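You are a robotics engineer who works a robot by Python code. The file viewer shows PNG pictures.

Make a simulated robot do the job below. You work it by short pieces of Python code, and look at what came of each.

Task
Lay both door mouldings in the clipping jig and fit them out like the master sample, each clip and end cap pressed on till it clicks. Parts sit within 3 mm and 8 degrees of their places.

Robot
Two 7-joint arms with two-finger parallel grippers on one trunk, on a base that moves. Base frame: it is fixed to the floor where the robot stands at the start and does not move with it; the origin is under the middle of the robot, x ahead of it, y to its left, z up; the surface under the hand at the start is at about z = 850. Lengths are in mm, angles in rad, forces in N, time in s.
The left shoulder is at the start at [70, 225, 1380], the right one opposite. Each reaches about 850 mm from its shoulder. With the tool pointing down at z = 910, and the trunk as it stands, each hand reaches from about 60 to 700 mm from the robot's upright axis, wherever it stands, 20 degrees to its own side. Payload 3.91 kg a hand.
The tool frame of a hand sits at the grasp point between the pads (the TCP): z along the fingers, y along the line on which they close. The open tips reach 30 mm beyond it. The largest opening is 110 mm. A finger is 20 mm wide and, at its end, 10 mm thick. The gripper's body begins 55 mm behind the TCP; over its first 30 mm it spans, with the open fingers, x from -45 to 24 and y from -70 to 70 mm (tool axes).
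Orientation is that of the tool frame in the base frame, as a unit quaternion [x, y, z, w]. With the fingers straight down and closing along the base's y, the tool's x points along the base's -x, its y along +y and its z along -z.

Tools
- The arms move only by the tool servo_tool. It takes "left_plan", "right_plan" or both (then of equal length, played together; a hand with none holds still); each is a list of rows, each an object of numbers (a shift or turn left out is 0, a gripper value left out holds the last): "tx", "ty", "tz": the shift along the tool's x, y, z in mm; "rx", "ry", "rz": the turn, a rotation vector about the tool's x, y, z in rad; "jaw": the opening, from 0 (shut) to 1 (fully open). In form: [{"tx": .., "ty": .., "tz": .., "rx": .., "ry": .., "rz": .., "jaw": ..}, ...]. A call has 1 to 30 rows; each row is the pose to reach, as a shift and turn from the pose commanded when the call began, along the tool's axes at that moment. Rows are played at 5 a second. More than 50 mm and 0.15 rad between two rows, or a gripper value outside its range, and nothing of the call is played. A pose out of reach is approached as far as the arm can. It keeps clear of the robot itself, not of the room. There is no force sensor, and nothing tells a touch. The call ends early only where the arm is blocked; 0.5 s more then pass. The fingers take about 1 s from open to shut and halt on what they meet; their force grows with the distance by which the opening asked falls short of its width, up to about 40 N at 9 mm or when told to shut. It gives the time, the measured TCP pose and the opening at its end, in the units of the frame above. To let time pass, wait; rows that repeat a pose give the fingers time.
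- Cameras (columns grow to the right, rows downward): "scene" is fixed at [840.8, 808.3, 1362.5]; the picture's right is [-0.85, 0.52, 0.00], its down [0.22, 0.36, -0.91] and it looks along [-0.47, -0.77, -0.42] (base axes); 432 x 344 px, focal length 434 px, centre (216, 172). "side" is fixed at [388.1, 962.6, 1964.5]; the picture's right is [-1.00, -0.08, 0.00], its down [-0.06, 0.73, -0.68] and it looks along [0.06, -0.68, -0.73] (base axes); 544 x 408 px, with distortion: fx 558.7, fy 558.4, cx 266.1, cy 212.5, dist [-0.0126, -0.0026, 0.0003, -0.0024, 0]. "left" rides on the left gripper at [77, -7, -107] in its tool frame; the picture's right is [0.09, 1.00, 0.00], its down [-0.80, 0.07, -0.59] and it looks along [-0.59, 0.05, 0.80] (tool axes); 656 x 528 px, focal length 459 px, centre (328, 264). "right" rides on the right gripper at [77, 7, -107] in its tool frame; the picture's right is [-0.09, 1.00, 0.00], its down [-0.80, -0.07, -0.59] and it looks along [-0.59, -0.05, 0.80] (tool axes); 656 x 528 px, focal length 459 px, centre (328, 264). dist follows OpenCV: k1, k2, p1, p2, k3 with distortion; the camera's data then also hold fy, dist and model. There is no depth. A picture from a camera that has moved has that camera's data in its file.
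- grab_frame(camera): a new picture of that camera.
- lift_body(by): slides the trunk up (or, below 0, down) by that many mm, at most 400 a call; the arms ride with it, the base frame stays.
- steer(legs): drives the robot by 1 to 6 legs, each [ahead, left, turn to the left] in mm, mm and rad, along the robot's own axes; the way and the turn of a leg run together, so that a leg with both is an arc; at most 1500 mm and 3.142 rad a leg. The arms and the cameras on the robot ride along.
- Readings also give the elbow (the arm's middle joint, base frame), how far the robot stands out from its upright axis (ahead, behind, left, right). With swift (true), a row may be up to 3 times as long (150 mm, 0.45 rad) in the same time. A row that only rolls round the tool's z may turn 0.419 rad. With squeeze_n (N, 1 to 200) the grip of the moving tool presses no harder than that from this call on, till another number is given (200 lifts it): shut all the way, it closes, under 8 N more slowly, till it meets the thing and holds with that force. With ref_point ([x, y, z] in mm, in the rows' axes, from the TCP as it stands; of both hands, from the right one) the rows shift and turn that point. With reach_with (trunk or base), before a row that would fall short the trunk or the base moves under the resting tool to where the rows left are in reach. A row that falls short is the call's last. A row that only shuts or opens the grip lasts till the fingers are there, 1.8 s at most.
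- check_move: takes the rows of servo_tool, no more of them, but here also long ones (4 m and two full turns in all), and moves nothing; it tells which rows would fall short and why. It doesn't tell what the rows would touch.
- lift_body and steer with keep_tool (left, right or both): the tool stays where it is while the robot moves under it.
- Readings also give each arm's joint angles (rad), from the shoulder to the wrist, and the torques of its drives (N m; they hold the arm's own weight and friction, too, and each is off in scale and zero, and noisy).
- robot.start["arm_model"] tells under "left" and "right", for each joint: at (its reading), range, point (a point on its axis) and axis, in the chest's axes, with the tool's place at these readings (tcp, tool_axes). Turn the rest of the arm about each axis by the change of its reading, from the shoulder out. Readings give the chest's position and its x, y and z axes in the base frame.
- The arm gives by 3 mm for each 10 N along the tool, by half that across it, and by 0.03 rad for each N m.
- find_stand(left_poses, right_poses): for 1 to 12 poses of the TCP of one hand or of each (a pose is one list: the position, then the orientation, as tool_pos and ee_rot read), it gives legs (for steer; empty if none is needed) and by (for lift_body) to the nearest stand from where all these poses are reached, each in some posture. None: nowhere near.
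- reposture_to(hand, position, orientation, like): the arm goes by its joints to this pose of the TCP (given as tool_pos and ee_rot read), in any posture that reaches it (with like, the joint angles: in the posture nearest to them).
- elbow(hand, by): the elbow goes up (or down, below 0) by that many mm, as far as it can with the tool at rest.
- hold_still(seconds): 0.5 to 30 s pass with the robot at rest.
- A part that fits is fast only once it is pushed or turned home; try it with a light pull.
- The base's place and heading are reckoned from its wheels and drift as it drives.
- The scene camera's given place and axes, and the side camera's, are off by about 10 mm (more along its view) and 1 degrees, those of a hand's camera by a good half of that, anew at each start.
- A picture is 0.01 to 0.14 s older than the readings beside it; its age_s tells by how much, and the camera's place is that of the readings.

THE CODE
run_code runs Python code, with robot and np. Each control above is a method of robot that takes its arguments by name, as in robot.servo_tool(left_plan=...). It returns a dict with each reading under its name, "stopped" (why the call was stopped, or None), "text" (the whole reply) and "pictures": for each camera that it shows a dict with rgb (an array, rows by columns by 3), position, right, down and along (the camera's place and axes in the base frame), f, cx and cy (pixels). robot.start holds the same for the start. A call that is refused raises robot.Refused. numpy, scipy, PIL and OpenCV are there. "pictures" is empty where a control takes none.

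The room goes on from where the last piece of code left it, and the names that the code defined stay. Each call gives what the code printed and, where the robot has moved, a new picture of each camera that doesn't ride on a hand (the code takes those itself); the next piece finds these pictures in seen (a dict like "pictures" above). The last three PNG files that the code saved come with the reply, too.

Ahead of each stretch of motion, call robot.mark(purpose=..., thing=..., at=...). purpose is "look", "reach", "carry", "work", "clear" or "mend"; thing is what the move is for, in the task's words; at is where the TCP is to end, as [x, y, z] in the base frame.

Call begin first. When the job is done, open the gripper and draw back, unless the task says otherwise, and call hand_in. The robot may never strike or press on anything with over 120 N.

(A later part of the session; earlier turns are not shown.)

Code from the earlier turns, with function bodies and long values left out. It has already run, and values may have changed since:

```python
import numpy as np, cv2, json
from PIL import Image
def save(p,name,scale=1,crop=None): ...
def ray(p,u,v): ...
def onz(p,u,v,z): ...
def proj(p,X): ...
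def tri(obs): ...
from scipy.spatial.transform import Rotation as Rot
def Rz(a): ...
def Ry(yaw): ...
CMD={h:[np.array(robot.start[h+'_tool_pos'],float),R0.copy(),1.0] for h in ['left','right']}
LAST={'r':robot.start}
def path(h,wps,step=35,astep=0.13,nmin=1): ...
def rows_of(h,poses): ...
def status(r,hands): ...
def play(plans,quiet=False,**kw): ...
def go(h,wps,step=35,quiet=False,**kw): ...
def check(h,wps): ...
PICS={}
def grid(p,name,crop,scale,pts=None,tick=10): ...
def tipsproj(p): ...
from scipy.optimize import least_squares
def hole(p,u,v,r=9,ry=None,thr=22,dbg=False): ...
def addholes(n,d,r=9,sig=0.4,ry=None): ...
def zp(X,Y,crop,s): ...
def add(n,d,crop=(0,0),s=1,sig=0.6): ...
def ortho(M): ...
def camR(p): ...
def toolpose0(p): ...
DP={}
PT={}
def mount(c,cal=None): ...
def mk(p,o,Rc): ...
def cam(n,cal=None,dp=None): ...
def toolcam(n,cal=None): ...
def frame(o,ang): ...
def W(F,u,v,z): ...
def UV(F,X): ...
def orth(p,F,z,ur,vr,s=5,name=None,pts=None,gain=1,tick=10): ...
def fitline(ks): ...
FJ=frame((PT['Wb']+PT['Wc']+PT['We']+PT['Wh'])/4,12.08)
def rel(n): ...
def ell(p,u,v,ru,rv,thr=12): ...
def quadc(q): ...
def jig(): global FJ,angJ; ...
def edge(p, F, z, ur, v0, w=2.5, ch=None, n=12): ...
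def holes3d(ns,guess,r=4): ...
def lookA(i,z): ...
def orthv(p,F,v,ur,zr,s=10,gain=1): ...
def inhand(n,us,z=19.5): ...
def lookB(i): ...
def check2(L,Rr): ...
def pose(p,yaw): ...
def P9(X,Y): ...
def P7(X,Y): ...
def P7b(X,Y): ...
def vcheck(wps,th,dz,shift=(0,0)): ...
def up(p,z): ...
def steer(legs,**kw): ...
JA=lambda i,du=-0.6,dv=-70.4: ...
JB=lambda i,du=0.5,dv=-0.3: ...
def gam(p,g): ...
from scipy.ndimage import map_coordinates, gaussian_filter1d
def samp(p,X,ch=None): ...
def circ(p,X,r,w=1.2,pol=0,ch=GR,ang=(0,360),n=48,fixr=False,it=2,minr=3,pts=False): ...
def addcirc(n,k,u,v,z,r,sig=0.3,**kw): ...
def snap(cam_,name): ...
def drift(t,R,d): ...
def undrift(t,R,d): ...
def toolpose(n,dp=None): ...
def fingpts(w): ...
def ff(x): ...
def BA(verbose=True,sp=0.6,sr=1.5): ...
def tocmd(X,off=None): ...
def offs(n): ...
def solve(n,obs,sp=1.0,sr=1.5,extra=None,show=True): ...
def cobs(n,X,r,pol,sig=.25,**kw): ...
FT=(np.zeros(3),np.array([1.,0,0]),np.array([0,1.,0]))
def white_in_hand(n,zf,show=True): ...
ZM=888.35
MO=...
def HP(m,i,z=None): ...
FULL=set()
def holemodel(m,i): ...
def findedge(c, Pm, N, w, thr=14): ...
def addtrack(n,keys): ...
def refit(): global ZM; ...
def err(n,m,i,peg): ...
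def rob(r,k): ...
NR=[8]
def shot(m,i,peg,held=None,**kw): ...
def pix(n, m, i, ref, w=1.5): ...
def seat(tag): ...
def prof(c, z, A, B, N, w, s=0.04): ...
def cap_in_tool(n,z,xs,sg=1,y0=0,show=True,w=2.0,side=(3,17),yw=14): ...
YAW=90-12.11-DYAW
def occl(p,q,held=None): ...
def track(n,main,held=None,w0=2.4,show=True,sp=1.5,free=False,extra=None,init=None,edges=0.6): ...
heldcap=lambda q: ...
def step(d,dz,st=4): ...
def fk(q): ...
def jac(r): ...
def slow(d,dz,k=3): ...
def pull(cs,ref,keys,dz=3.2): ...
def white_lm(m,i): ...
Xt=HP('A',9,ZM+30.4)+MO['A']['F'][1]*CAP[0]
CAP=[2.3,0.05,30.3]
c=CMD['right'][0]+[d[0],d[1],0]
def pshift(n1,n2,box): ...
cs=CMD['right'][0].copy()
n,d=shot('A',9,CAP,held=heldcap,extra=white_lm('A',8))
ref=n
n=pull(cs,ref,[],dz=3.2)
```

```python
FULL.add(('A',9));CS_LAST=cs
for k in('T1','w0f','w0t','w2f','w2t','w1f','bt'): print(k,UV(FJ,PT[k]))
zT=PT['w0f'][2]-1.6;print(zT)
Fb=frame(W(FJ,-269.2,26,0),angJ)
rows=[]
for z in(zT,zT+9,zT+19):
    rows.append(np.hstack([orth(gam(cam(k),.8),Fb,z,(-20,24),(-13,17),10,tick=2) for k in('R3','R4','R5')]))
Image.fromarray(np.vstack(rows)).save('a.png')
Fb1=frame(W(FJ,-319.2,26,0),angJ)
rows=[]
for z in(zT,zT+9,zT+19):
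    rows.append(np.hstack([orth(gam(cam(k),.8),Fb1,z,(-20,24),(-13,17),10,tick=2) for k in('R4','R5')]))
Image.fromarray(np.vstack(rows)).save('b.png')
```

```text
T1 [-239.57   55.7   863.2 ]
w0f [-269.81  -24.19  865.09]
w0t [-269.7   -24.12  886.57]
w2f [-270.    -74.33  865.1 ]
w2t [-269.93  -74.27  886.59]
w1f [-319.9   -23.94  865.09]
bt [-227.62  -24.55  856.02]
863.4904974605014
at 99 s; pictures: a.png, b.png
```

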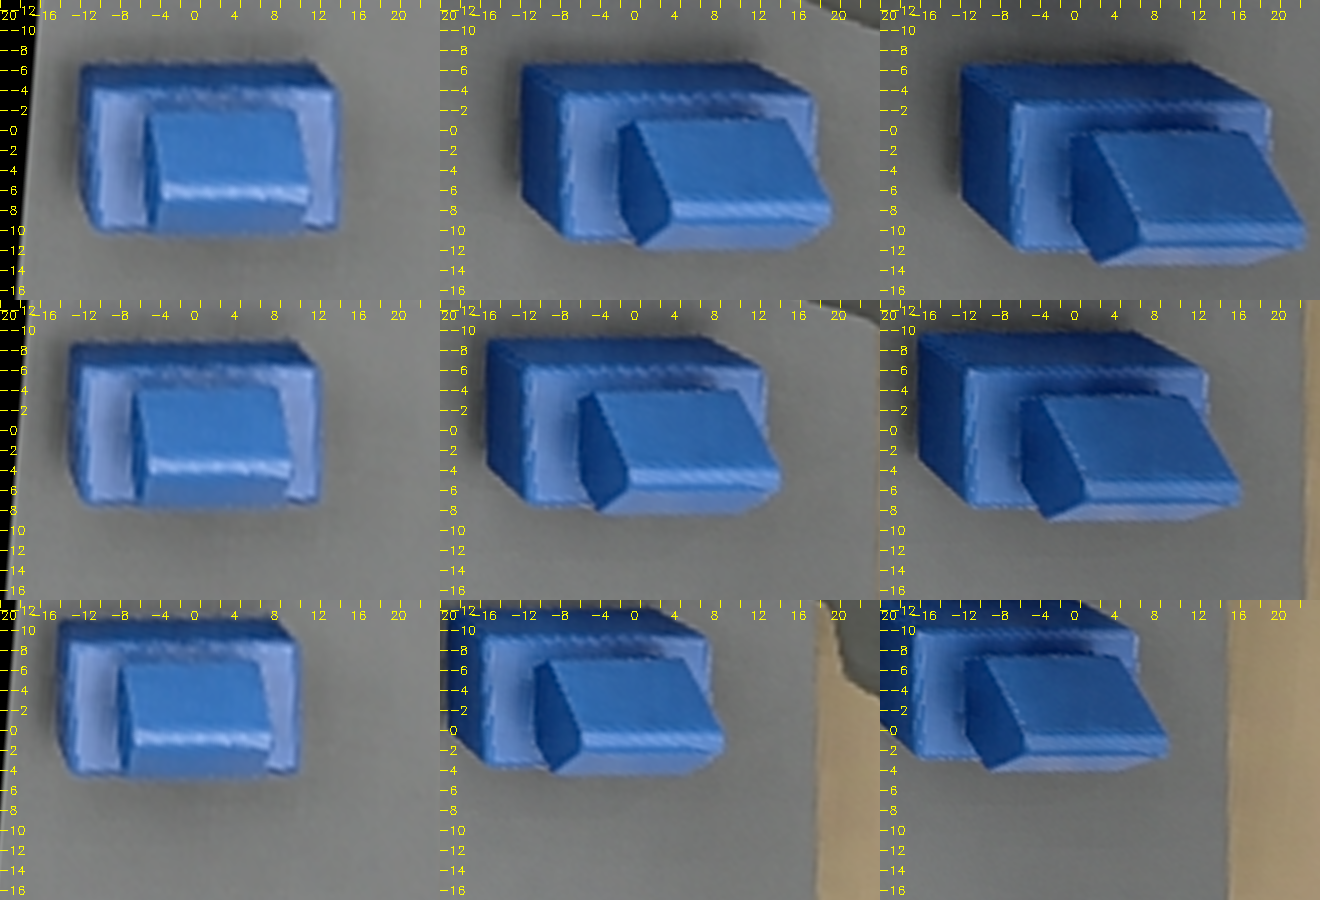

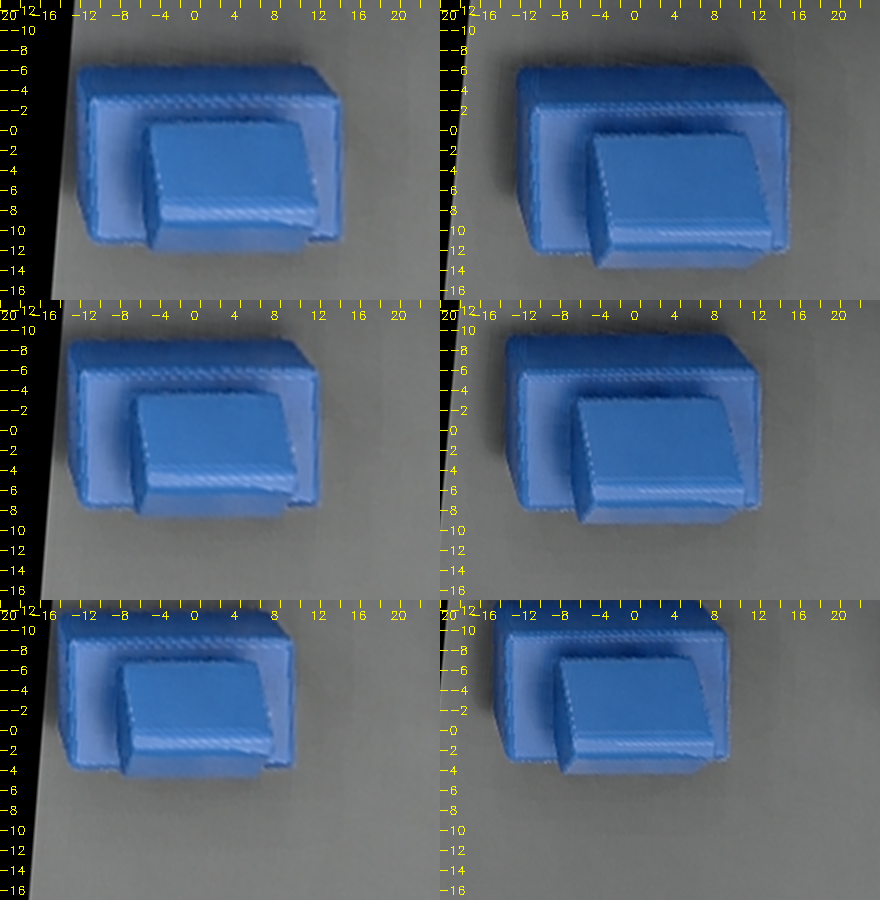

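```python
def arc(p1,R1,j1,zc,up=18,down=18,vmax=44,v0=7,v1=4,acc=13,rad=45,jfrac=(0.1,0.7)):
    """from the commanded pose straight up, across at height zc, straight down to p1; rounded corners"""
    p0,Ra,j0=CMD['right'];p1=np.array(p1,float);R1=Ra if R1 is None else(Ry(R1) if np.isscalar(R1) else R1);j1=j0 if j1 is None else j1
    h=np.r_[(p1-p0)[:2],0];L=np.linalg.norm(h);h/=L;r=min(rad*1.6,L/2)
    A=np.array([p0[0],p0[1],zc]);B=np.array([p1[0],p1[1],zc]);a0=np.array([p0[0],p0[1],min(p0[2]+up,zc)]);b1=np.array([p1[0],p1[1],min(p1[2]+down,zc)])
    s=np.linspace(0,1,30)[:,None];bz=lambda a,b,c:(1-s)**2*a+2*s*(1-s)*b+s**2*c
    P_=np.vstack([p0,bz(a0,A,A+h*r),bz(B-h*r,B,b1),p1]);S=np.r_[0,np.cumsum(np.linalg.norm(np.diff(P_,axis=0),axis=1))];T=S[-1]
    rv=Rot.from_matrix(Ra.T@R1).as_rotvec();ang=np.linalg.norm(rv)
    if ang>0.05: vmax=min(vmax,0.135*L/ang)
    x=[0.]
    while x[-1]<T: x.append(x[-1]+min(vmax,np.sqrt(v0**2+2*acc*x[-1]),max(v1,np.sqrt(v1**2+2*acc*.55*max(T-x[-1],0))-acc*.4)))
    x=np.array(x[1:])*T/x[-1];out=[]
    for xx in x:
        p=np.array([np.interp(xx,S,P_[:,k]) for k in range(3)]);f=np.clip(((p-p0)@h)/L,0,1)
        out.append((p,Ra@Rot.from_rotvec(rv*f).as_matrix(),j0+(j1-j0)*np.clip((f-jfrac[0])/(jfrac[1]-jfrac[0]),0,1)))
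    return out
def release_and_go(cs,jopen,p1,yaw,j1,zc):
    a=path('right',[(cs+[0,0,-1.5],None,None,3),(cs+[0,0,-1.5],None,jopen)])
    keep=list(CMD['right']);CMD['right']=list(a[-1]);b=arc(p1,yaw,j1,zc,up=24,down=14);CMD['right']=keep
    if len(a+b)>30:
        play({'right':a},quiet=True);return play({'right':b},quiet=True)
    return play({'right':a+b},quiet=True)
zT=863.4
SLOT={}
for j in range(5):
    for k,v in enumerate([26.3,-24.1,-74.3]): SLOT[k,j]=np.array([-269.7-50.05*j,v+0.15*j])
CL=dict(b0=(0,0),b1=(0,1),b2=(0,2),b3=(0,3),w0=(1,0),w1=(1,1),y0=(1,2),y1=(1,3),b4=(1,4),w2=(2,0),w3=(2,1),w4=(2,2),w5=(2,3),w6=(2,4))
GONE={'w0'}
def TP(k,z=0): return W(FJ,*SLOT[CL[k]],zT+z)
NAME=dict(b='blue clip',w='white clip',y='yellow clip')
GZ=dict(b=32.0,w=33.6,y=32.0)   # TCP height over the tray at the grip
OFFT=np.array([-3.0,-3.0,1.5])
def to_tray(cs,k,jopen=0.25,zc=962):
    robot.mark(purpose='reach',thing=NAME[k[0]],at=TP(k,GZ[k[0]]).tolist())
    g=tocmd(TP(k,GZ[k[0]]+24),OFFT);r=release_and_go(cs,jopen,g,YAW,0.25,zc)
    NR[0]+=1;n='R%d'%NR[0];snap('right',n);print(n,r['stopped'],'t',r['t'],offs(n),r['right_joint angles']);return n
robot.mark(purpose='clear',thing='black end cap',at=(cs+[0,0,40]).tolist())
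go('right',[(cs+[0,0,-1.5],None,None,3),(cs+[0,0,-1.5],None,0.43)],quiet=True)
robot.mark(purpose='reach',thing='blue clip',at=TP('b0',32).tolist())
b=arc(tocmd(TP('b0',56),OFFT),YAW,0.25,968,up=30,down=14,jfrac=(.3,.8));print(len(b),np.round([np.linalg.norm(b[i+1][0]-b[i][0]) for i in range(len(b)-1)]))
r=play({'right':b},quiet=True)
NR[0]+=1;n='R%d'%NR[0];p=snap('right',n);print(n,r['stopped'],offs(n));seat('25')
grid(p,'a.png',(0,0,656,400),2,proj(cam(n),np.array([TP(k) for k in CL])))
```

```text
22 [15. 23. 35. 44. 44. 44. 44. 44. 44. 44. 44. 44. 44. 43. 37. 30. 23. 16. 10.  4.  4.]
R38 None (array([-2.86, -3.  ,  2.84]), array([-3.86,  1.37,  0.45]))
A {0: [-0.9, -0.4, -0.6], 2: [-0.0, -0.4, -0.4], 3: [0.1, -0.3, 0.0], 5: [0.2, -0.0, -0.2], 6: [0.4, -0.2, 0.1]}
B {0: [-0.3, -0.1, 0.1], 1: [-0.5, -0.2, 0.0], 3: [-0.2, 0.0, 0.1], 4: [-0.2, 0.2, 0.3], 5: [-0.0, 0.2, 0.2]}
at 105 s; pictures: scene, side, a.png
```

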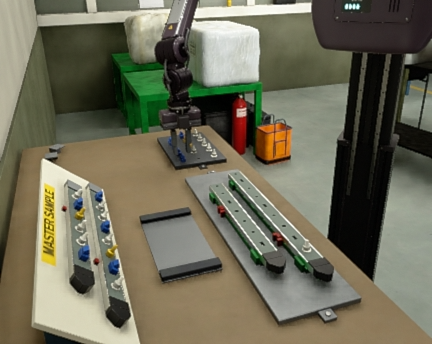

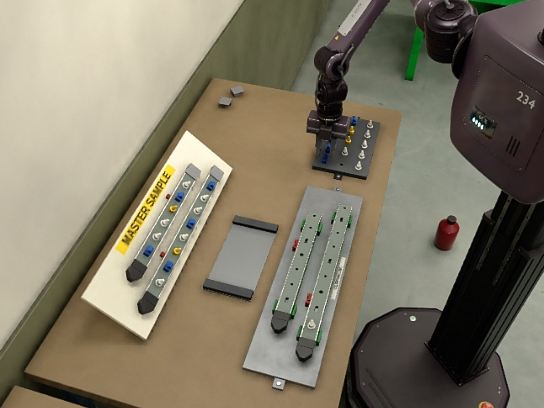

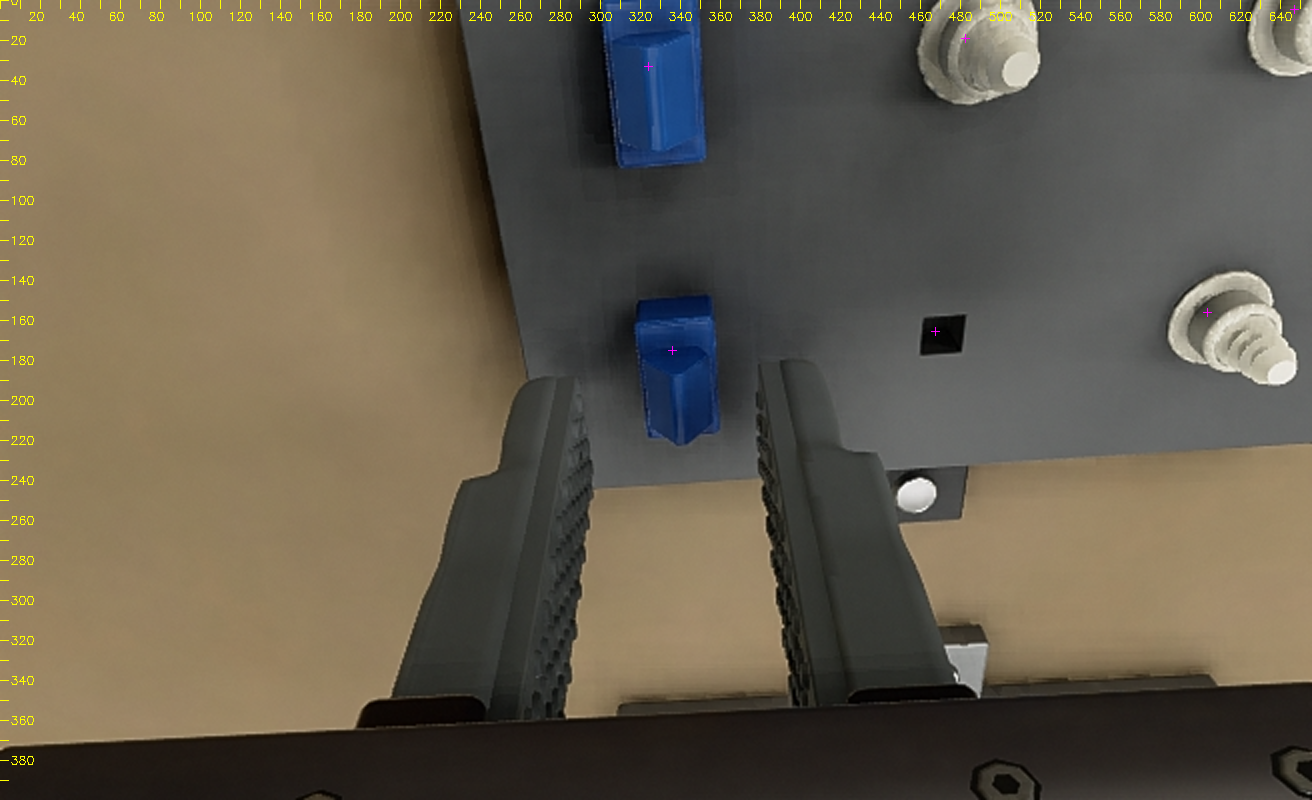

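```python
def sqmodel(X,a,b):
    P_=[];N=[]
    for sg in(1,-1):
        for s in np.linspace(-a+1,a-1,7): P_.append(X+FJ[1]*s+FJ[2]*b*sg);N.append(FJ[2]*sg)
        for s in np.linspace(-b+1,b-1,7): P_.append(X+FJ[2]*s+FJ[1]*a*sg);N.append(FJ[1]*sg)
    return np.array(P_),np.array(N)
def tray_track(n,skip=(),show=True,held=None):
    p=PICS[n];DP[n]=np.zeros(6)
    for w in(2.6,1.0):
        c=cam(n);ob=[];nm=[]
        for k in CL:
            if k in skip or (TP(k)-c['position'])@c['along']<30: continue
            if k in GONE:
                a={'w':(3.8,3.8),'y':(5.3,5.3),'b':(7.8,3.8)}[k[0]];Pm,N=sqmodel(TP(k),*a)
                if occl(p,proj(c,Pm+N*(w+.6)),held).any(): continue
                s=findedge(c,Pm,N,w,thr=12);g=np.isfinite(s)
                if g.sum()<20: continue
                A=np.c_[N[g][:,:2],np.ones(g.sum())];y=least_squares(lambda y:A@y-s[g],np.zeros(3),loss='cauchy',f_scale=.1).x
                ob.append((TP(k),proj(c,TP(k)+[y[0],y[1],0]),.4));nm.append(k+'h%.1f'%y[2])
            elif k[0]=='w':
                for z,r in((23.1,2.23),(1.65,8.95)):
                    X=TP(k,z)
                    if occl(p,proj(c,X+np.array([[r+2,0,0],[-r-2,0,0],[0,r+2,0],[0,-r-2,0]])),held).any(): continue
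                    o=circ(c,X,r,w=min(w,2.0) if r<3 else w,pol=-1,n=32)
                    if o is None or abs(o['r']-r)>.2 or o['n']<18: continue
                    ob.append((X,proj(c,o['c']),.7));nm.append(k)
        X=PT['bt']
        if (X-c['position'])@c['along']>30 and not occl(p,proj(c,X+np.array([[7,0,0],[-7,0,0],[0,7,0],[0,-7,0]])),held).any():
            o=circ(c,X,4.4,w=w,pol=-1,n=32)
            if o is not None and o['n']>18: ob.append((X,proj(c,o['c']),.7));nm.append('bt')
        if ob:
            Xs=np.array([o[0] for o in ob]);uv=np.array([o[1] for o in ob]);sg=np.array([o[2] for o in ob])[:,None]
            f=lambda d:np.r_[d/[1.2,1.2,.6,1.2,1.2,2.5],rob(((proj(cam(n,None,d),Xs)-uv)/sg).ravel(),3)]
            o=least_squares(f,DP[n]);DP[n]=o.x
    if show and ob: print(n,'dp',DP[n],'sd z %.2f'%np.sqrt(np.linalg.inv(o.jac.T@o.jac)[2,2]),dict(zip([a+str(i) for i,a in enumerate(nm)],np.round(proj(cam(n),Xs)-uv,1).tolist())))
    elif show: print(n,'no landmarks')
def line_edge(c,z,A,B,N,w,ch=None,pol=0):
    ss,v,P_=prof(c,z,A,B,N,w)
    if ch is not None: v=(v@ch)[...,None]
    g=gaussian_filter1d(v,3,axis=1,order=1);g=np.linalg.norm(g,axis=2) if not pol else pol*g[...,0]
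    s=ss[g.argmax(1)];t=np.linspace(-1,1,len(s))*np.linalg.norm(np.array(B)-A)/2
    a=least_squares(lambda a:a[0]+a[1]*t-s,[np.median(s),0],loss='cauchy',f_scale=.1).x
    return a[0],a[1]
BL=np.array([-.6,-.4,1.0])
def blue_in_tool(n,zb,x0=0,y0=0,w=2.5,show=True,held=False):
    c=toolcam(n)
    for ww in(w,0.9):
        e,sl=line_edge(c,zb-0.3,[x0+12,y0-5],[x0+12,y0+5],[1,0],ww,BL,-1);xb=x0+e
        yl,s1=line_edge(c,zb-8.6,[x0+11,y0+7],[x0+(6 if held else -6),y0+7],[0,1],ww,BL,-1);yr,s2=line_edge(c,zb-8.6,[x0+11,y0-7],[x0+(6 if held else -6),y0-7],[0,-1],ww,BL,-1)
        x0=xb;y0=y0+(yl-yr)/2
    xr,_=line_edge(c,zb-21.4,[x0-7,y0-.6],[x0-7,y0+.6],[-1,0],1.5,BL,-1)
    o=dict(x=xb,y=y0,width=14+yl+yr,yaw=-sl*1000,yaw2=-(s1-s2)*500,xridge=x0-xr)
    if show: print(n,'zb %.2f'%zb,{k:round(float(v),2) for k,v in o.items()})
    return o
def traydepth(n,k):
    t,R=toolpose(n);return R.T@(TP(k)-t)
tray_track(n);q=traydepth(n,'b0');print(q)
o=blue_in_tool(n,q[2],q[0],q[1])
orth(gam(toolcam(n),.8),FT,q[2],(-24,18),(-12,12),20,'a.png',tick=2)
```

```text
R38 dp [ 1.15 -0.73 -0.6  -0.05 -0.09  0.58] sd z 0.44 {'w0h0.20': [0.3, -0.2], 'w11': [-0.5, 0.2], 'w22': [-0.3, 0.3]}
[-0.68  1.39 56.74]
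R38 zb 56.74 {'x': -1.18, 'y': 1.28, 'width': 14.24, 'yaw': -8.32, 'yaw2': -2.76, 'xridge': -1.3}
at 105 s; pictures: a.png
```

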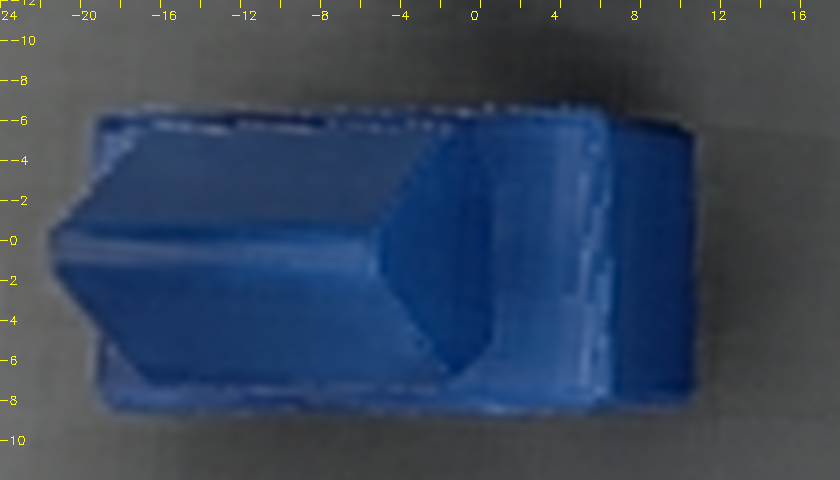

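```python
def grip(n,k,x,y,zb):
    t,R=toolpose(n);dd=R@np.array([x,y,0]);dd[2]=0
    g=CMD['right'][0]+dd+[0,0,-(zb-GZ[k[0]])];h=zb-GZ[k[0]]
    r=go('right',[(g+[0,0,h*.62],None,0.23,50),(g+[0,0,h*.22],None,None,50),(g+[0,0,h*.05],None,None,50),(g,None,None,50),(g,None,0.0)],quiet=True)
    NR[0]+=1;n2='R%d'%NR[0];p=snap('right',n2);tray_track(n2,skip=(k,));zb2=traydepth(n2,k)[2]
    zb3=0.5*zb2+0.5*(zb-h+0.2)
    print(n2,'w',p['w'],'zb tracked %.2f used %.2f'%(zb2,zb3),r['stopped']);return n2,zb3
OFFJ=np.array([-2.9,-2.2,2.4])
def carry(k,m,i,peg,gap=15.5,zc=None):
    GONE.add(k)
    Xt=HP(m,i,ZM+peg[2])+MO[m]['F'][1]*peg[0]+MO[m]['F'][2]*peg[1]
    robot.mark(purpose='carry',thing=NAME[k[0]],at=Xt.tolist())
    g=tocmd(Xt+[0,0,gap],OFFJ);b=arc(g,YAW,None,zc or max(g[2]+16,952),up=22,down=10,v0=3,v1=3)
    r=play({'right':b},quiet=True);print('carried',r['stopped'],'t',r['t'],'w',r['right_grip_width'],r['right_joint angles']);return Xt
n,zb=grip(n,'b0',o['x'],o['y'],q[2]);o=blue_in_tool(n,zb,held=True)
PEG=[o['x'],o['y'],zb]
Xt=carry('b0','A',7,PEG)
heldblue=lambda q:(q[...,1]>168)&(q[...,0]>308)&(q[...,0]<364)
n,d=shot('A',7,PEG,held=heldblue,free=True);o=blue_in_tool(n,zb,o['x'],o['y'],w=1,held=True)
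grid(PICS[n],'a.png',(0,0,656,400),2,proj(cam(n),np.array([HP('A',i) for i in range(5,10)]+[HP('B',i) for i in range(4,8)])))
orth(gam(toolcam(n),.8),FT,zb,(-24,22),(-12,12),20,'b.png',tick=2)
```

```text
R39 dp [-0.6  -0.18  0.03  0.03  0.04  0.62] sd z 0.39 {'w0h0.10': [-0.1, 0.1], 'w11': [-0.0, -0.1], 'bt2': [0.4, -0.3]}
R39 w 12.6 zb tracked 31.95 used 32.08 None
R39 zb 32.08 {'x': 0.57, 'y': 0.11, 'width': 14.02, 'yaw': -0.7, 'yaw2': 16.06, 'xridge': 0.39}
carried None t 111.8 w 12.6 [1.3, 0.325, -1.794, 1.445, -1.227, -0.218, 1.888]
R40 dp [-0.37  1.03 -1.28  0.09  0.15 -3.36] sh [-0.59  0.26] sd [0.08 0.07 0.22] | A6 n32 0.00 0.01 | A+ m0.08 s0.15 | A- m-0.21 s0.08 | B5 n32 -0.02 0.01 | B6 n32 0.00 0.00
R40 move needed u -0.63 v 0.12 | flange gap 14.43 off [-2.92 -1.63  1.34] [ 2.23 -1.1  -0.66]
R40 zb 32.08 {'x': 0.42, 'y': 0.07, 'width': 13.77, 'yaw': 35.03, 'yaw2': 35.67, 'xridge': 0.48}
at 112 s; pictures: scene, side, a.png, b.png
```

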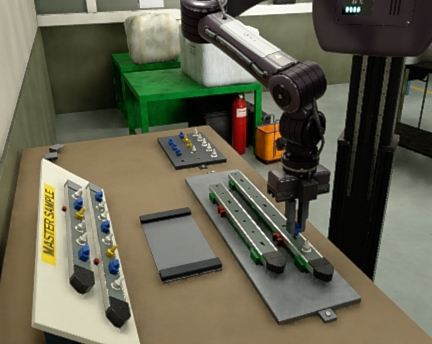

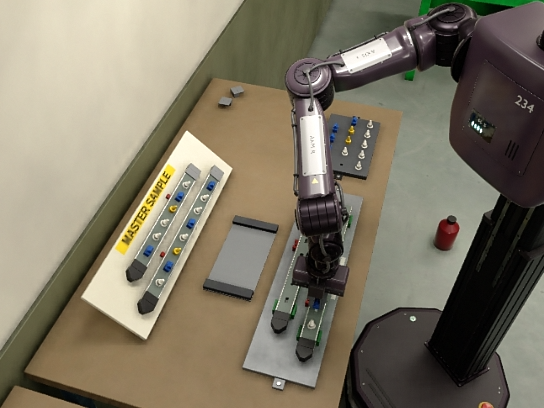

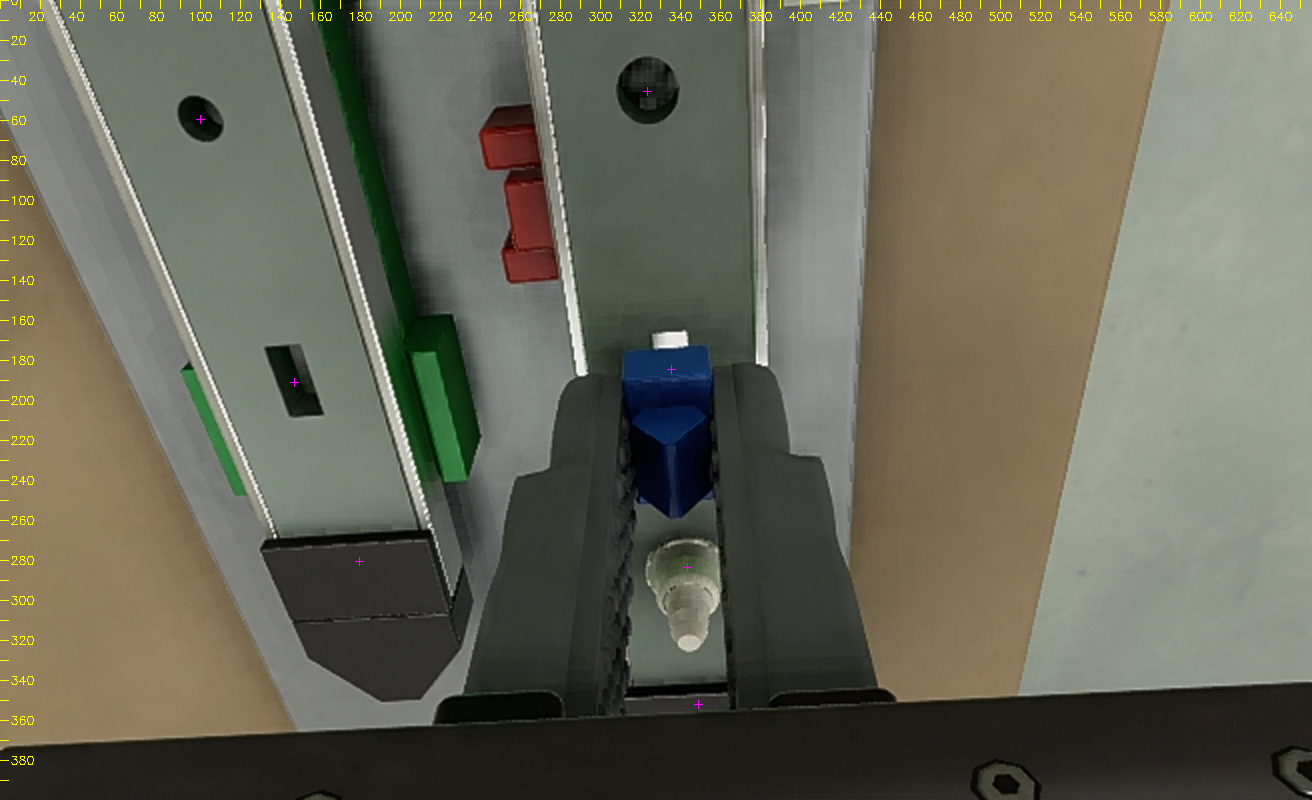

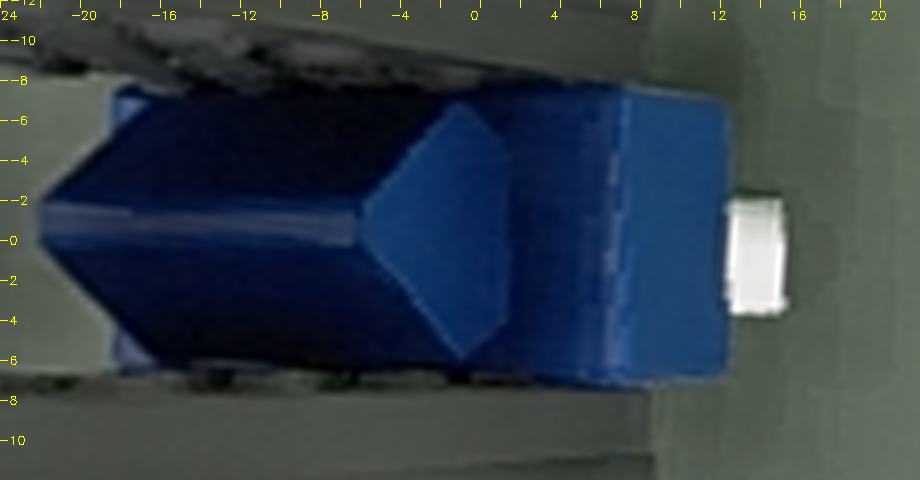

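```python
def align_insert(n,d,m,i,peg,held,name,tol=0.55,g0=9.7,**kw):
    for k in range(4):
        e=np.hypot(d[0],d[1]);gap=-d[2]
        if gap<g0+1.3 and e<tol: break
        dz=-max(gap-g0,0)
        slow(d,dz,4 if dz<-3 else 2)
        n,d=shot(m,i,peg,held=held,show=False,**kw)
    else:
        print('not aligned');return n,d,False
    robot.mark(purpose='work',thing=name,at=(toolpose(n)[0]+d).tolist())
    c=CMD['right'][0]+np.array([d[0],d[1],0])*0.8
    go('right',[(c+[0,0,-1.2],None,None),(c+[0,0,d[2]+0.3],None,None,2.9)],quiet=True)
    n,d=shot(m,i,peg,held=held,**kw);print('torque1',LAST['r']['right_joint torques'][0])
    return n,d,-d[2]<2.6
def press_pull(n,d,m,i,peg,held,box_same,box_other,**kw):
    cs=CMD['right'][0].copy()
    go('right',[(cs+[0,0,-8.2],None,None,2.8)],quiet=True)
    n,d=shot(m,i,peg,held=held,show=False,**kw);print('pressed: torque1',LAST['r']['right_joint torques'][0]);ref=n
    n=pull(cs,ref,[],dz=3.0)
    a,b,h=pshift(ref,n,box_same),pshift(ref,n,box_other),pshift(ref,n,(322,195,350,255))
    print('pull shifts px: same moulding',a,'other',b,'clip in hand',h)
    return cs,ref,n
def boxat(n,X,r=24):
    q=proj(cam(n),X);return (int(max(q[0]-r,1)),int(max(q[1]-r*1.5,1)),int(min(q[0]+r,654)),int(q[1]+r*1.5))
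PEG=[0.45,0.07,zb]
d=err(n,'A',7,PEG)
n,d,ok=align_insert(n,d,'A',7,PEG,heldblue,'blue clip');print(ok)
if ok:
    cs,ref,n=press_pull(n,d,'A',7,PEG,heldblue,boxat(n,HP('A',6)),boxat(n,HP('B',6)))
    blue_in_tool(ref,zb,0.45,0.07,w=1,held=True)
    Image.fromarray(np.hstack([grid(PICS[k],None,(60,0,435,330),2) for k in(ref,n)])).save('b.png')
```

```text
R40 move needed u -0.75 v 0.08 | flange gap 14.43 off [-2.92 -1.63  1.34] [ 2.23 -1.1  -0.66]
R41 move needed u 1.06 v -0.64 | flange gap 10.40 off [-2.54 -2.8   2.04] [ 2.3  -1.61 -0.65]
R42 move needed u 0.17 v -0.85 | flange gap 10.38 off [-1.73 -3.14  2.72] [ 2.04 -1.48 -1.13]
R43 move needed u -0.05 v 0.46 | flange gap 9.56 off [-2.18 -2.98  2.58] [ 1.9 -1.7 -1.5]
R44 dp [ 0.23  0.02 -0.34 -0.48  0.9  -6.74] sh [0.01 0.  ] sd [0.03 0.03 0.11] | A6 n32 -0.03 -0.01 | A+ m0.15 s0.21 | A- m-0.10 s0.16 | B5 n32 0.11 -0.07 | B6 n32 -0.04 0.09
R44 move needed u -0.84 v -0.13 | flange gap -0.80 off [-1.73 -2.28  1.48] [ 3.85  0.16 -5.41]
torque1 21.55
True
R45 move needed u -0.87 v -0.24 | flange gap -0.93 off [-1.63 -2.23  9.55] [ 2.33 -0.19 -6.68]
pressed: torque1 13.59
pull: rise by readings 2.8 torque1 25.57 w 12.6
pull shifts px: same moulding [ 0.05 -0.16] other [ 1.67 -4.61] clip in hand [0.02 0.01]
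R45 zb 32.08 {'x': 0.59, 'y': 0.12, 'width': 13.85, 'yaw': -3.7, 'yaw2': -13.31, 'xridge': 0.47}
at 117 s; pictures: scene, side, b.png
```

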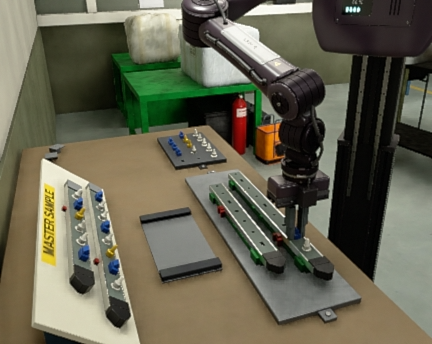

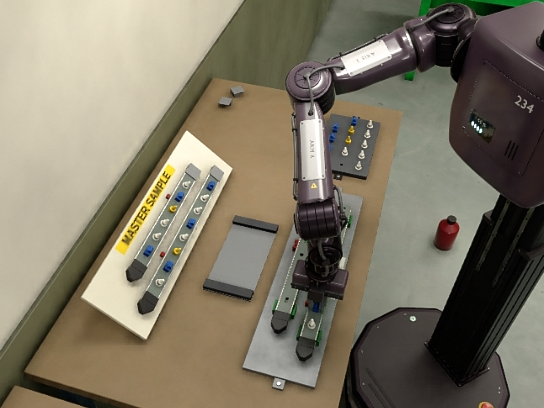

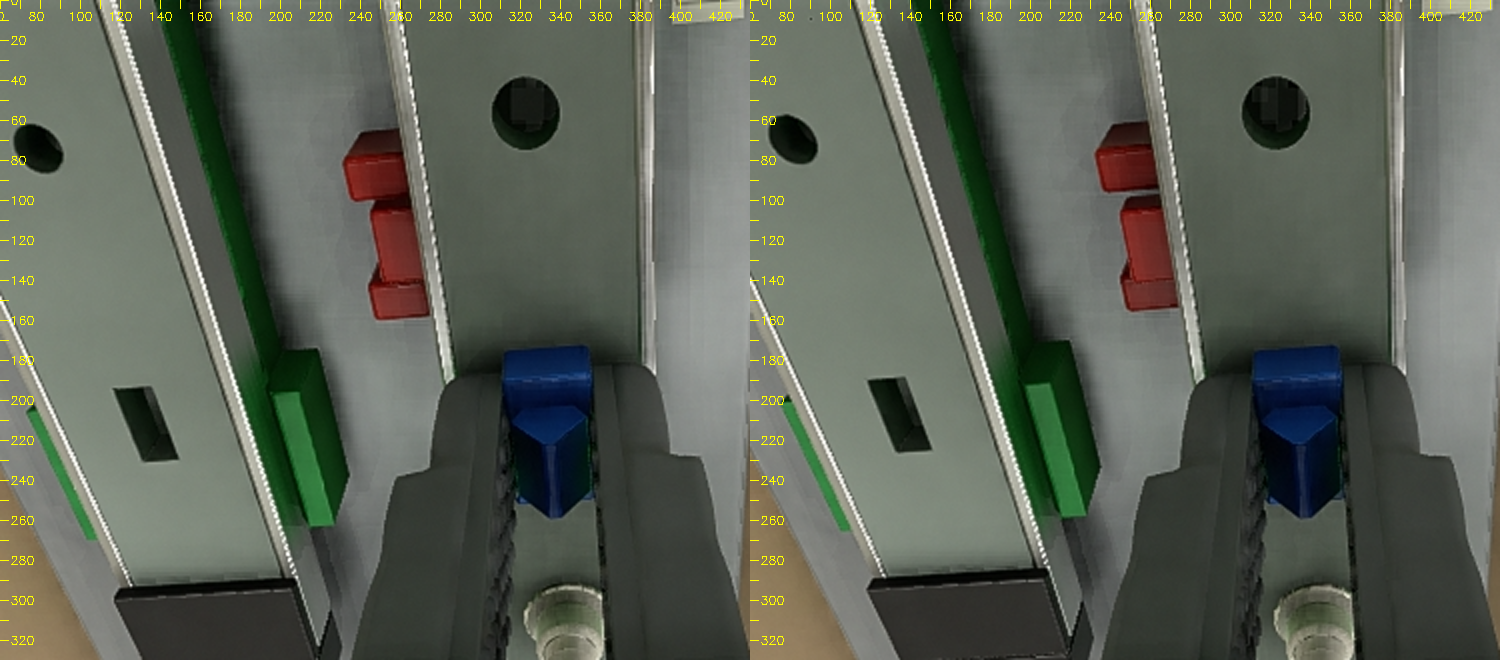

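```python
FULL.add(('A',7))
zT=864.3
for j in range(5):
    for k,v in enumerate([25.9,-24.1,-74.1]): SLOT[k,j]=np.array([-269.7-50.0*j+[0.15,0,-0.15][k],v+0.15*j])
PT['bt']=W(FJ,-227.8,-24.5,856.9)
for k in('R38','R39'): tray_track(k,skip=('b0',));print(traydepth(k,'b0'))
def to_tray(cs,k,jopen=0.25,zc=958):
    robot.mark(purpose='clear',thing=LASTNAME[0],at=(cs+[0,0,30]).tolist())
    go('right',[(cs+[0,0,-1.5],None,None,3),(cs+[0,0,-1.5],None,jopen)],quiet=True)
    robot.mark(purpose='reach',thing=NAME[k[0]],at=TP(k,GZ[k[0]]).tolist());LASTNAME[0]=NAME[k[0]]
    b=arc(tocmd(TP(k,GZ[k[0]]+24),OFFT),YAW,0.25 if k[0]!='y' else 0.29,zc,up=22,down=14);r=play({'right':b},quiet=True)
    NR[0]+=1;n='R%d'%NR[0];snap('right',n);print(n,r['stopped'],'t',r['t'],offs(n)[0],r['right_joint angles']);tray_track(n,skip=(k,));return n
LASTNAME=['blue clip'];OFFT=np.array([-2.3,-3.2,2.2]);GZ.update(b=31.6,w=33.2)
n=to_tray(cs,'b1');seat('26');q=traydepth(n,'b1');print(q);o=blue_in_tool(n,q[2],q[0],q[1])
grid(PICS[n],'a.png',(0,0,656,400),2,proj(cam(n),np.array([TP(k) for k in CL])))
```

```text
R38 dp [ 1.02 -0.5  -0.31  0.05 -0.09  0.4 ] sd z 0.43 {'w0h0.20': [0.2, -0.0], 'w11': [-0.3, -0.1], 'w22': [-0.3, 0.2]}
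[-0.63  1.61 56.13]
R39 dp [-0.72  0.05  0.42  0.16  0.07  0.17] sd z 0.39 {'w0h0.10': [-0.1, 0.3], 'w11': [0.0, -0.4], 'bt2': [0.3, -0.2]}
[ 1.4  -0.69 31.45]
R47 None t 123.4 [-2.32 -2.05  0.65] [1.19, 2.03, -2.168, 1.923, -0.621, -0.119, 0.553]
R47 dp [-0.51 -0.27  0.3   0.19  0.11 -0.27] sd z 0.39 {'w10': [-0.0, -0.3], 'w11': [-0.0, 0.2], 'w22': [-0.0, 0.2], 'w23': [-0.1, 0.4], 'w34': [0.2, -0.2], 'w35': [-0.0, -0.0]}
A {0: [-0.8, -0.2, 0.0], 2: [-0.4, -0.4, -0.5], 5: [-0.4, -0.2, -0.6], 6: [0.1, -0.2, -0.1]}
B {0: [0.2, -0.4, 0.1], 1: [0.3, -0.4, 0.2], 3: [0.2, -0.2, -0.0], 4: [0.4, -0.1, 0.2], 5: [0.6, -0.1, 0.2]}
[ 0.9  -0.75 54.34]
R47 zb 54.34 {'x': 0.37, 'y': -0.77, 'width': 14.1, 'yaw': -0.0, 'yaw2': -6.58, 'xridge': 0.42}
at 123 s; pictures: scene, side, a.png
```

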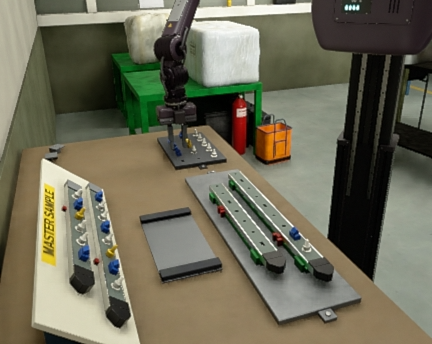

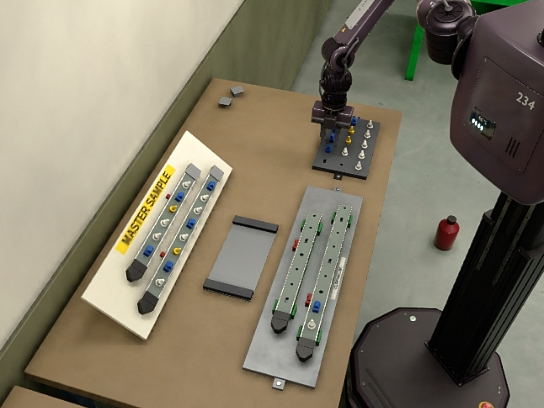

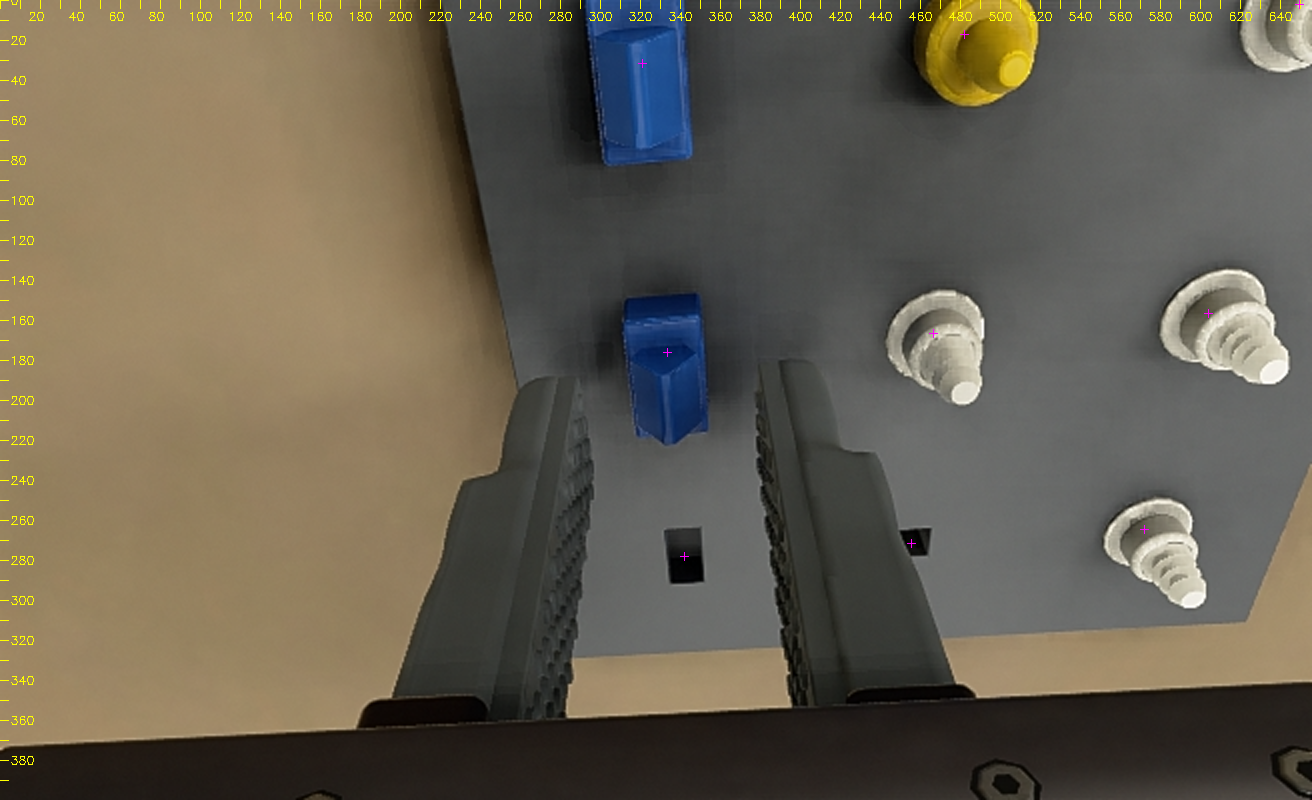

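```python
SET=[np.array([-2.1,-2.9])]
def blend(n,d,k=0.6):
    off=offs(n)[0][:2];e=np.array(d,float);e[:2]+=k*(off-SET[0]);return e
def align_insert(n,d,m,i,peg,held,name,tol=0.6,g0=9.9,**kw):
    for k in range(4):
        e=np.hypot(d[0],d[1]);gap=-d[2]
        if gap<g0+1.3 and e<tol: break
        dz=-max(gap-g0,0)
        slow(blend(n,d) if k==0 else d*0.9,dz,4 if dz<-3 else 2)
        n,d=shot(m,i,peg,held=held,show=False,**kw)
    else:
        print('not aligned');return n,d,False
    SET[0]=0.6*SET[0]+0.4*offs(n)[0][:2]
    robot.mark(purpose='work',thing=name,at=(toolpose(n)[0]+d).tolist())
    c=CMD['right'][0]+np.array([d[0],d[1],0])*0.8
    go('right',[(c+[0,0,-1.2],None,None),(c+[0,0,d[2]+0.3],None,None,2.9)],quiet=True)
    n,d=shot(m,i,peg,held=held,**kw);print('torque1',LAST['r']['right_joint torques'][0])
    return n,d,-d[2]<2.6
def nb_boxes(n,m,i):
    o='A' if m=='B' else 'B';c=cam(n);best=None
    for j in range(len(MO[o]['U'])):
        X=HP(o,j)
        if (X-c['position'])@c['along']<30: continue
        q=proj(c,X)
        if 25<q[1]<290 and (best is None or abs(q[1]-170)<best[0]): best=(abs(q[1]-170),j)
    return boxat(n,HP(m,i-1)),boxat(n,HP(o,best[1]))
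def do_blue(n,k,m,i):
    q=traydepth(n,k);o=blue_in_tool(n,q[2],q[0],q[1],show=False)
    assert abs(o['width']-14.1)<.6 and abs(o['xridge']-o['x'])<.7,o
    n,zb=grip(n,k,o['x']+.35,o['y'],q[2]);o=blue_in_tool(n,zb,held=True)
    assert 11.5<PICS[n]['w']<14 and abs(o['x'])<2.5
    peg=[(o['x']+o['xridge'])/2+.4,0.08,zb]
    carry(k,m,i,peg)
    n,d=shot(m,i,peg,held=heldblue,free=True);o=blue_in_tool(n,zb,o['x'],o['y'],w=1,held=True)
    assert abs(o['x']+.4-peg[0])<.5
    n,d,ok=align_insert(n,d,m,i,peg,heldblue,'blue clip');print('in:',ok)
    if not ok: return n,d,peg,None
    cs,ref,n=press_pull(n,d,m,i,peg,heldblue,*nb_boxes(n,m,i));FULL.add((m,i))
    Image.fromarray(np.hstack([grid(PICS[x],None,(60,0,600,330),1.3) for x in(ref,n)])).save('b.png')
    return n,d,peg,cs
n,d,peg,cs=do_blue(n,'b1','B',6)
```

```text
R48 dp [ 0.3   0.43  0.42  0.26  0.07 -0.63] sd z 0.42 {'w0h0.20': [-0.1, 0.2], 'w11': [0.1, -0.3], 'w12': [-0.0, -0.1], 'w23': [0.1, 0.2]}
R48 w 12.7 zb tracked 33.54 used 32.67 None
R48 zb 32.67 {'x': -0.75, 'y': -0.01, 'width': 13.5, 'yaw': -5.28, 'yaw2': 72.59, 'xridge': -0.45}
carried None t 130.3 w 12.7 [1.319, 0.391, -1.794, 1.316, -1.201, -0.143, 1.702]
R49 dp [ 0.35 -0.29  0.01 -0.01 -0.05 -1.43] sh [-0.13 -0.4 ] sd [0.09 0.12 0.51] | A6 n31 -0.00 0.01 | B5 n32 0.02 -0.02 | B+ m0.03 s0.16 | B- m-0.00 s0.32
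R49 move needed u -0.14 v 0.02 | flange gap 16.75 off [-2.68 -2.1   3.65] [ 1.1   6.47 -1.33]
R49 zb 32.67 {'x': -0.8, 'y': 0.1, 'width': 13.32, 'yaw': -5.53, 'yaw2': 69.75, 'xridge': -0.6}
R50 move needed u 0.17 v -0.48 | flange gap 9.09 off [-1.93 -2.86  2.84] [ 1.57  5.73 -1.39]
R51 dp [ 0.44 -0.31  0.3   0.03  0.69 -6.66] sh [-0.01  0.  ] sd [0.06 0.06 0.15] | A6 n32 -0.03 0.01 | B5 n32 0.02 -0.02 | B+ m-0.00 s0.17 | B- m0.50 s0.32
R51 move needed u 0.50 v -0.39 | flange gap 2.05 off [-1.79 -3.38  4.59] [ 1.62  4.12 -4.78]
torque1 22.69
in: True
R52 move needed u 0.67 v -0.20 | flange gap 1.49 off [-2.01 -3.5  12.23] [ 1.39  4.21 -4.01]
pressed: torque1 13.82
pull: rise by readings 0.0 torque1 28.35 w 12.7
pull shifts px: same moulding [ 0.09 -0.06] other [ 0.8  -0.47] clip in hand [-0.02  0.05]
at 134 s; pictures: scene, side, b.png
```

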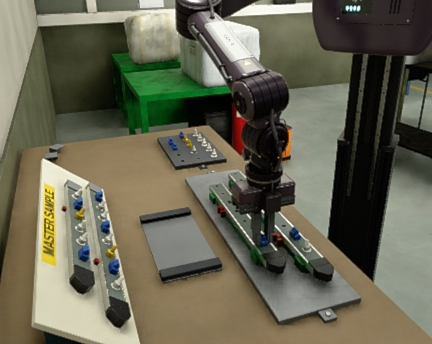

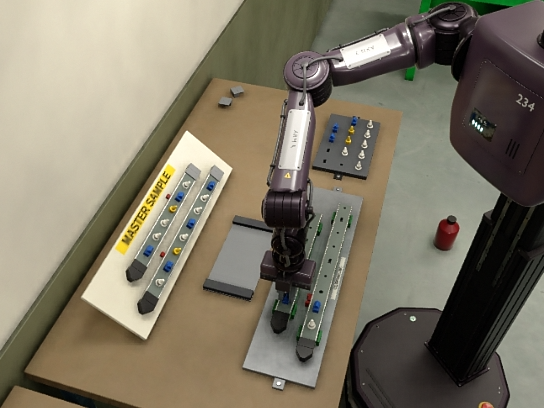

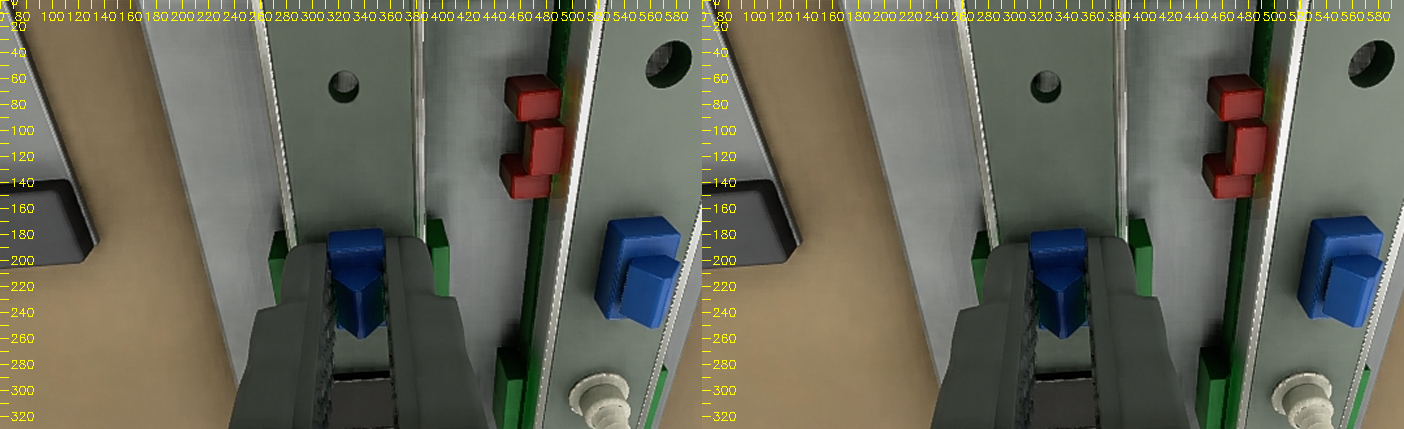

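```python
ref='R52'
n=pull(cs,ref,[],dz=5.3)
bs,bo=nb_boxes(ref,'B',6)
print('same',pshift(ref,n,bs),'other',pshift(ref,n,bo),'in hand',pshift(ref,n,(322,195,350,255)))
Image.fromarray(np.hstack([grid(PICS[x],None,(270,140,400,280),5) for x in('R45',ref,n)])).save('b.png')
```

```text
pull: rise by readings 3.5 torque1 27.06 w 12.7
same [-0.09 -0.23] other [-3.56 -4.39] in hand [-0.04  0.15]
at 135 s; pictures: scene, side, b.png
```

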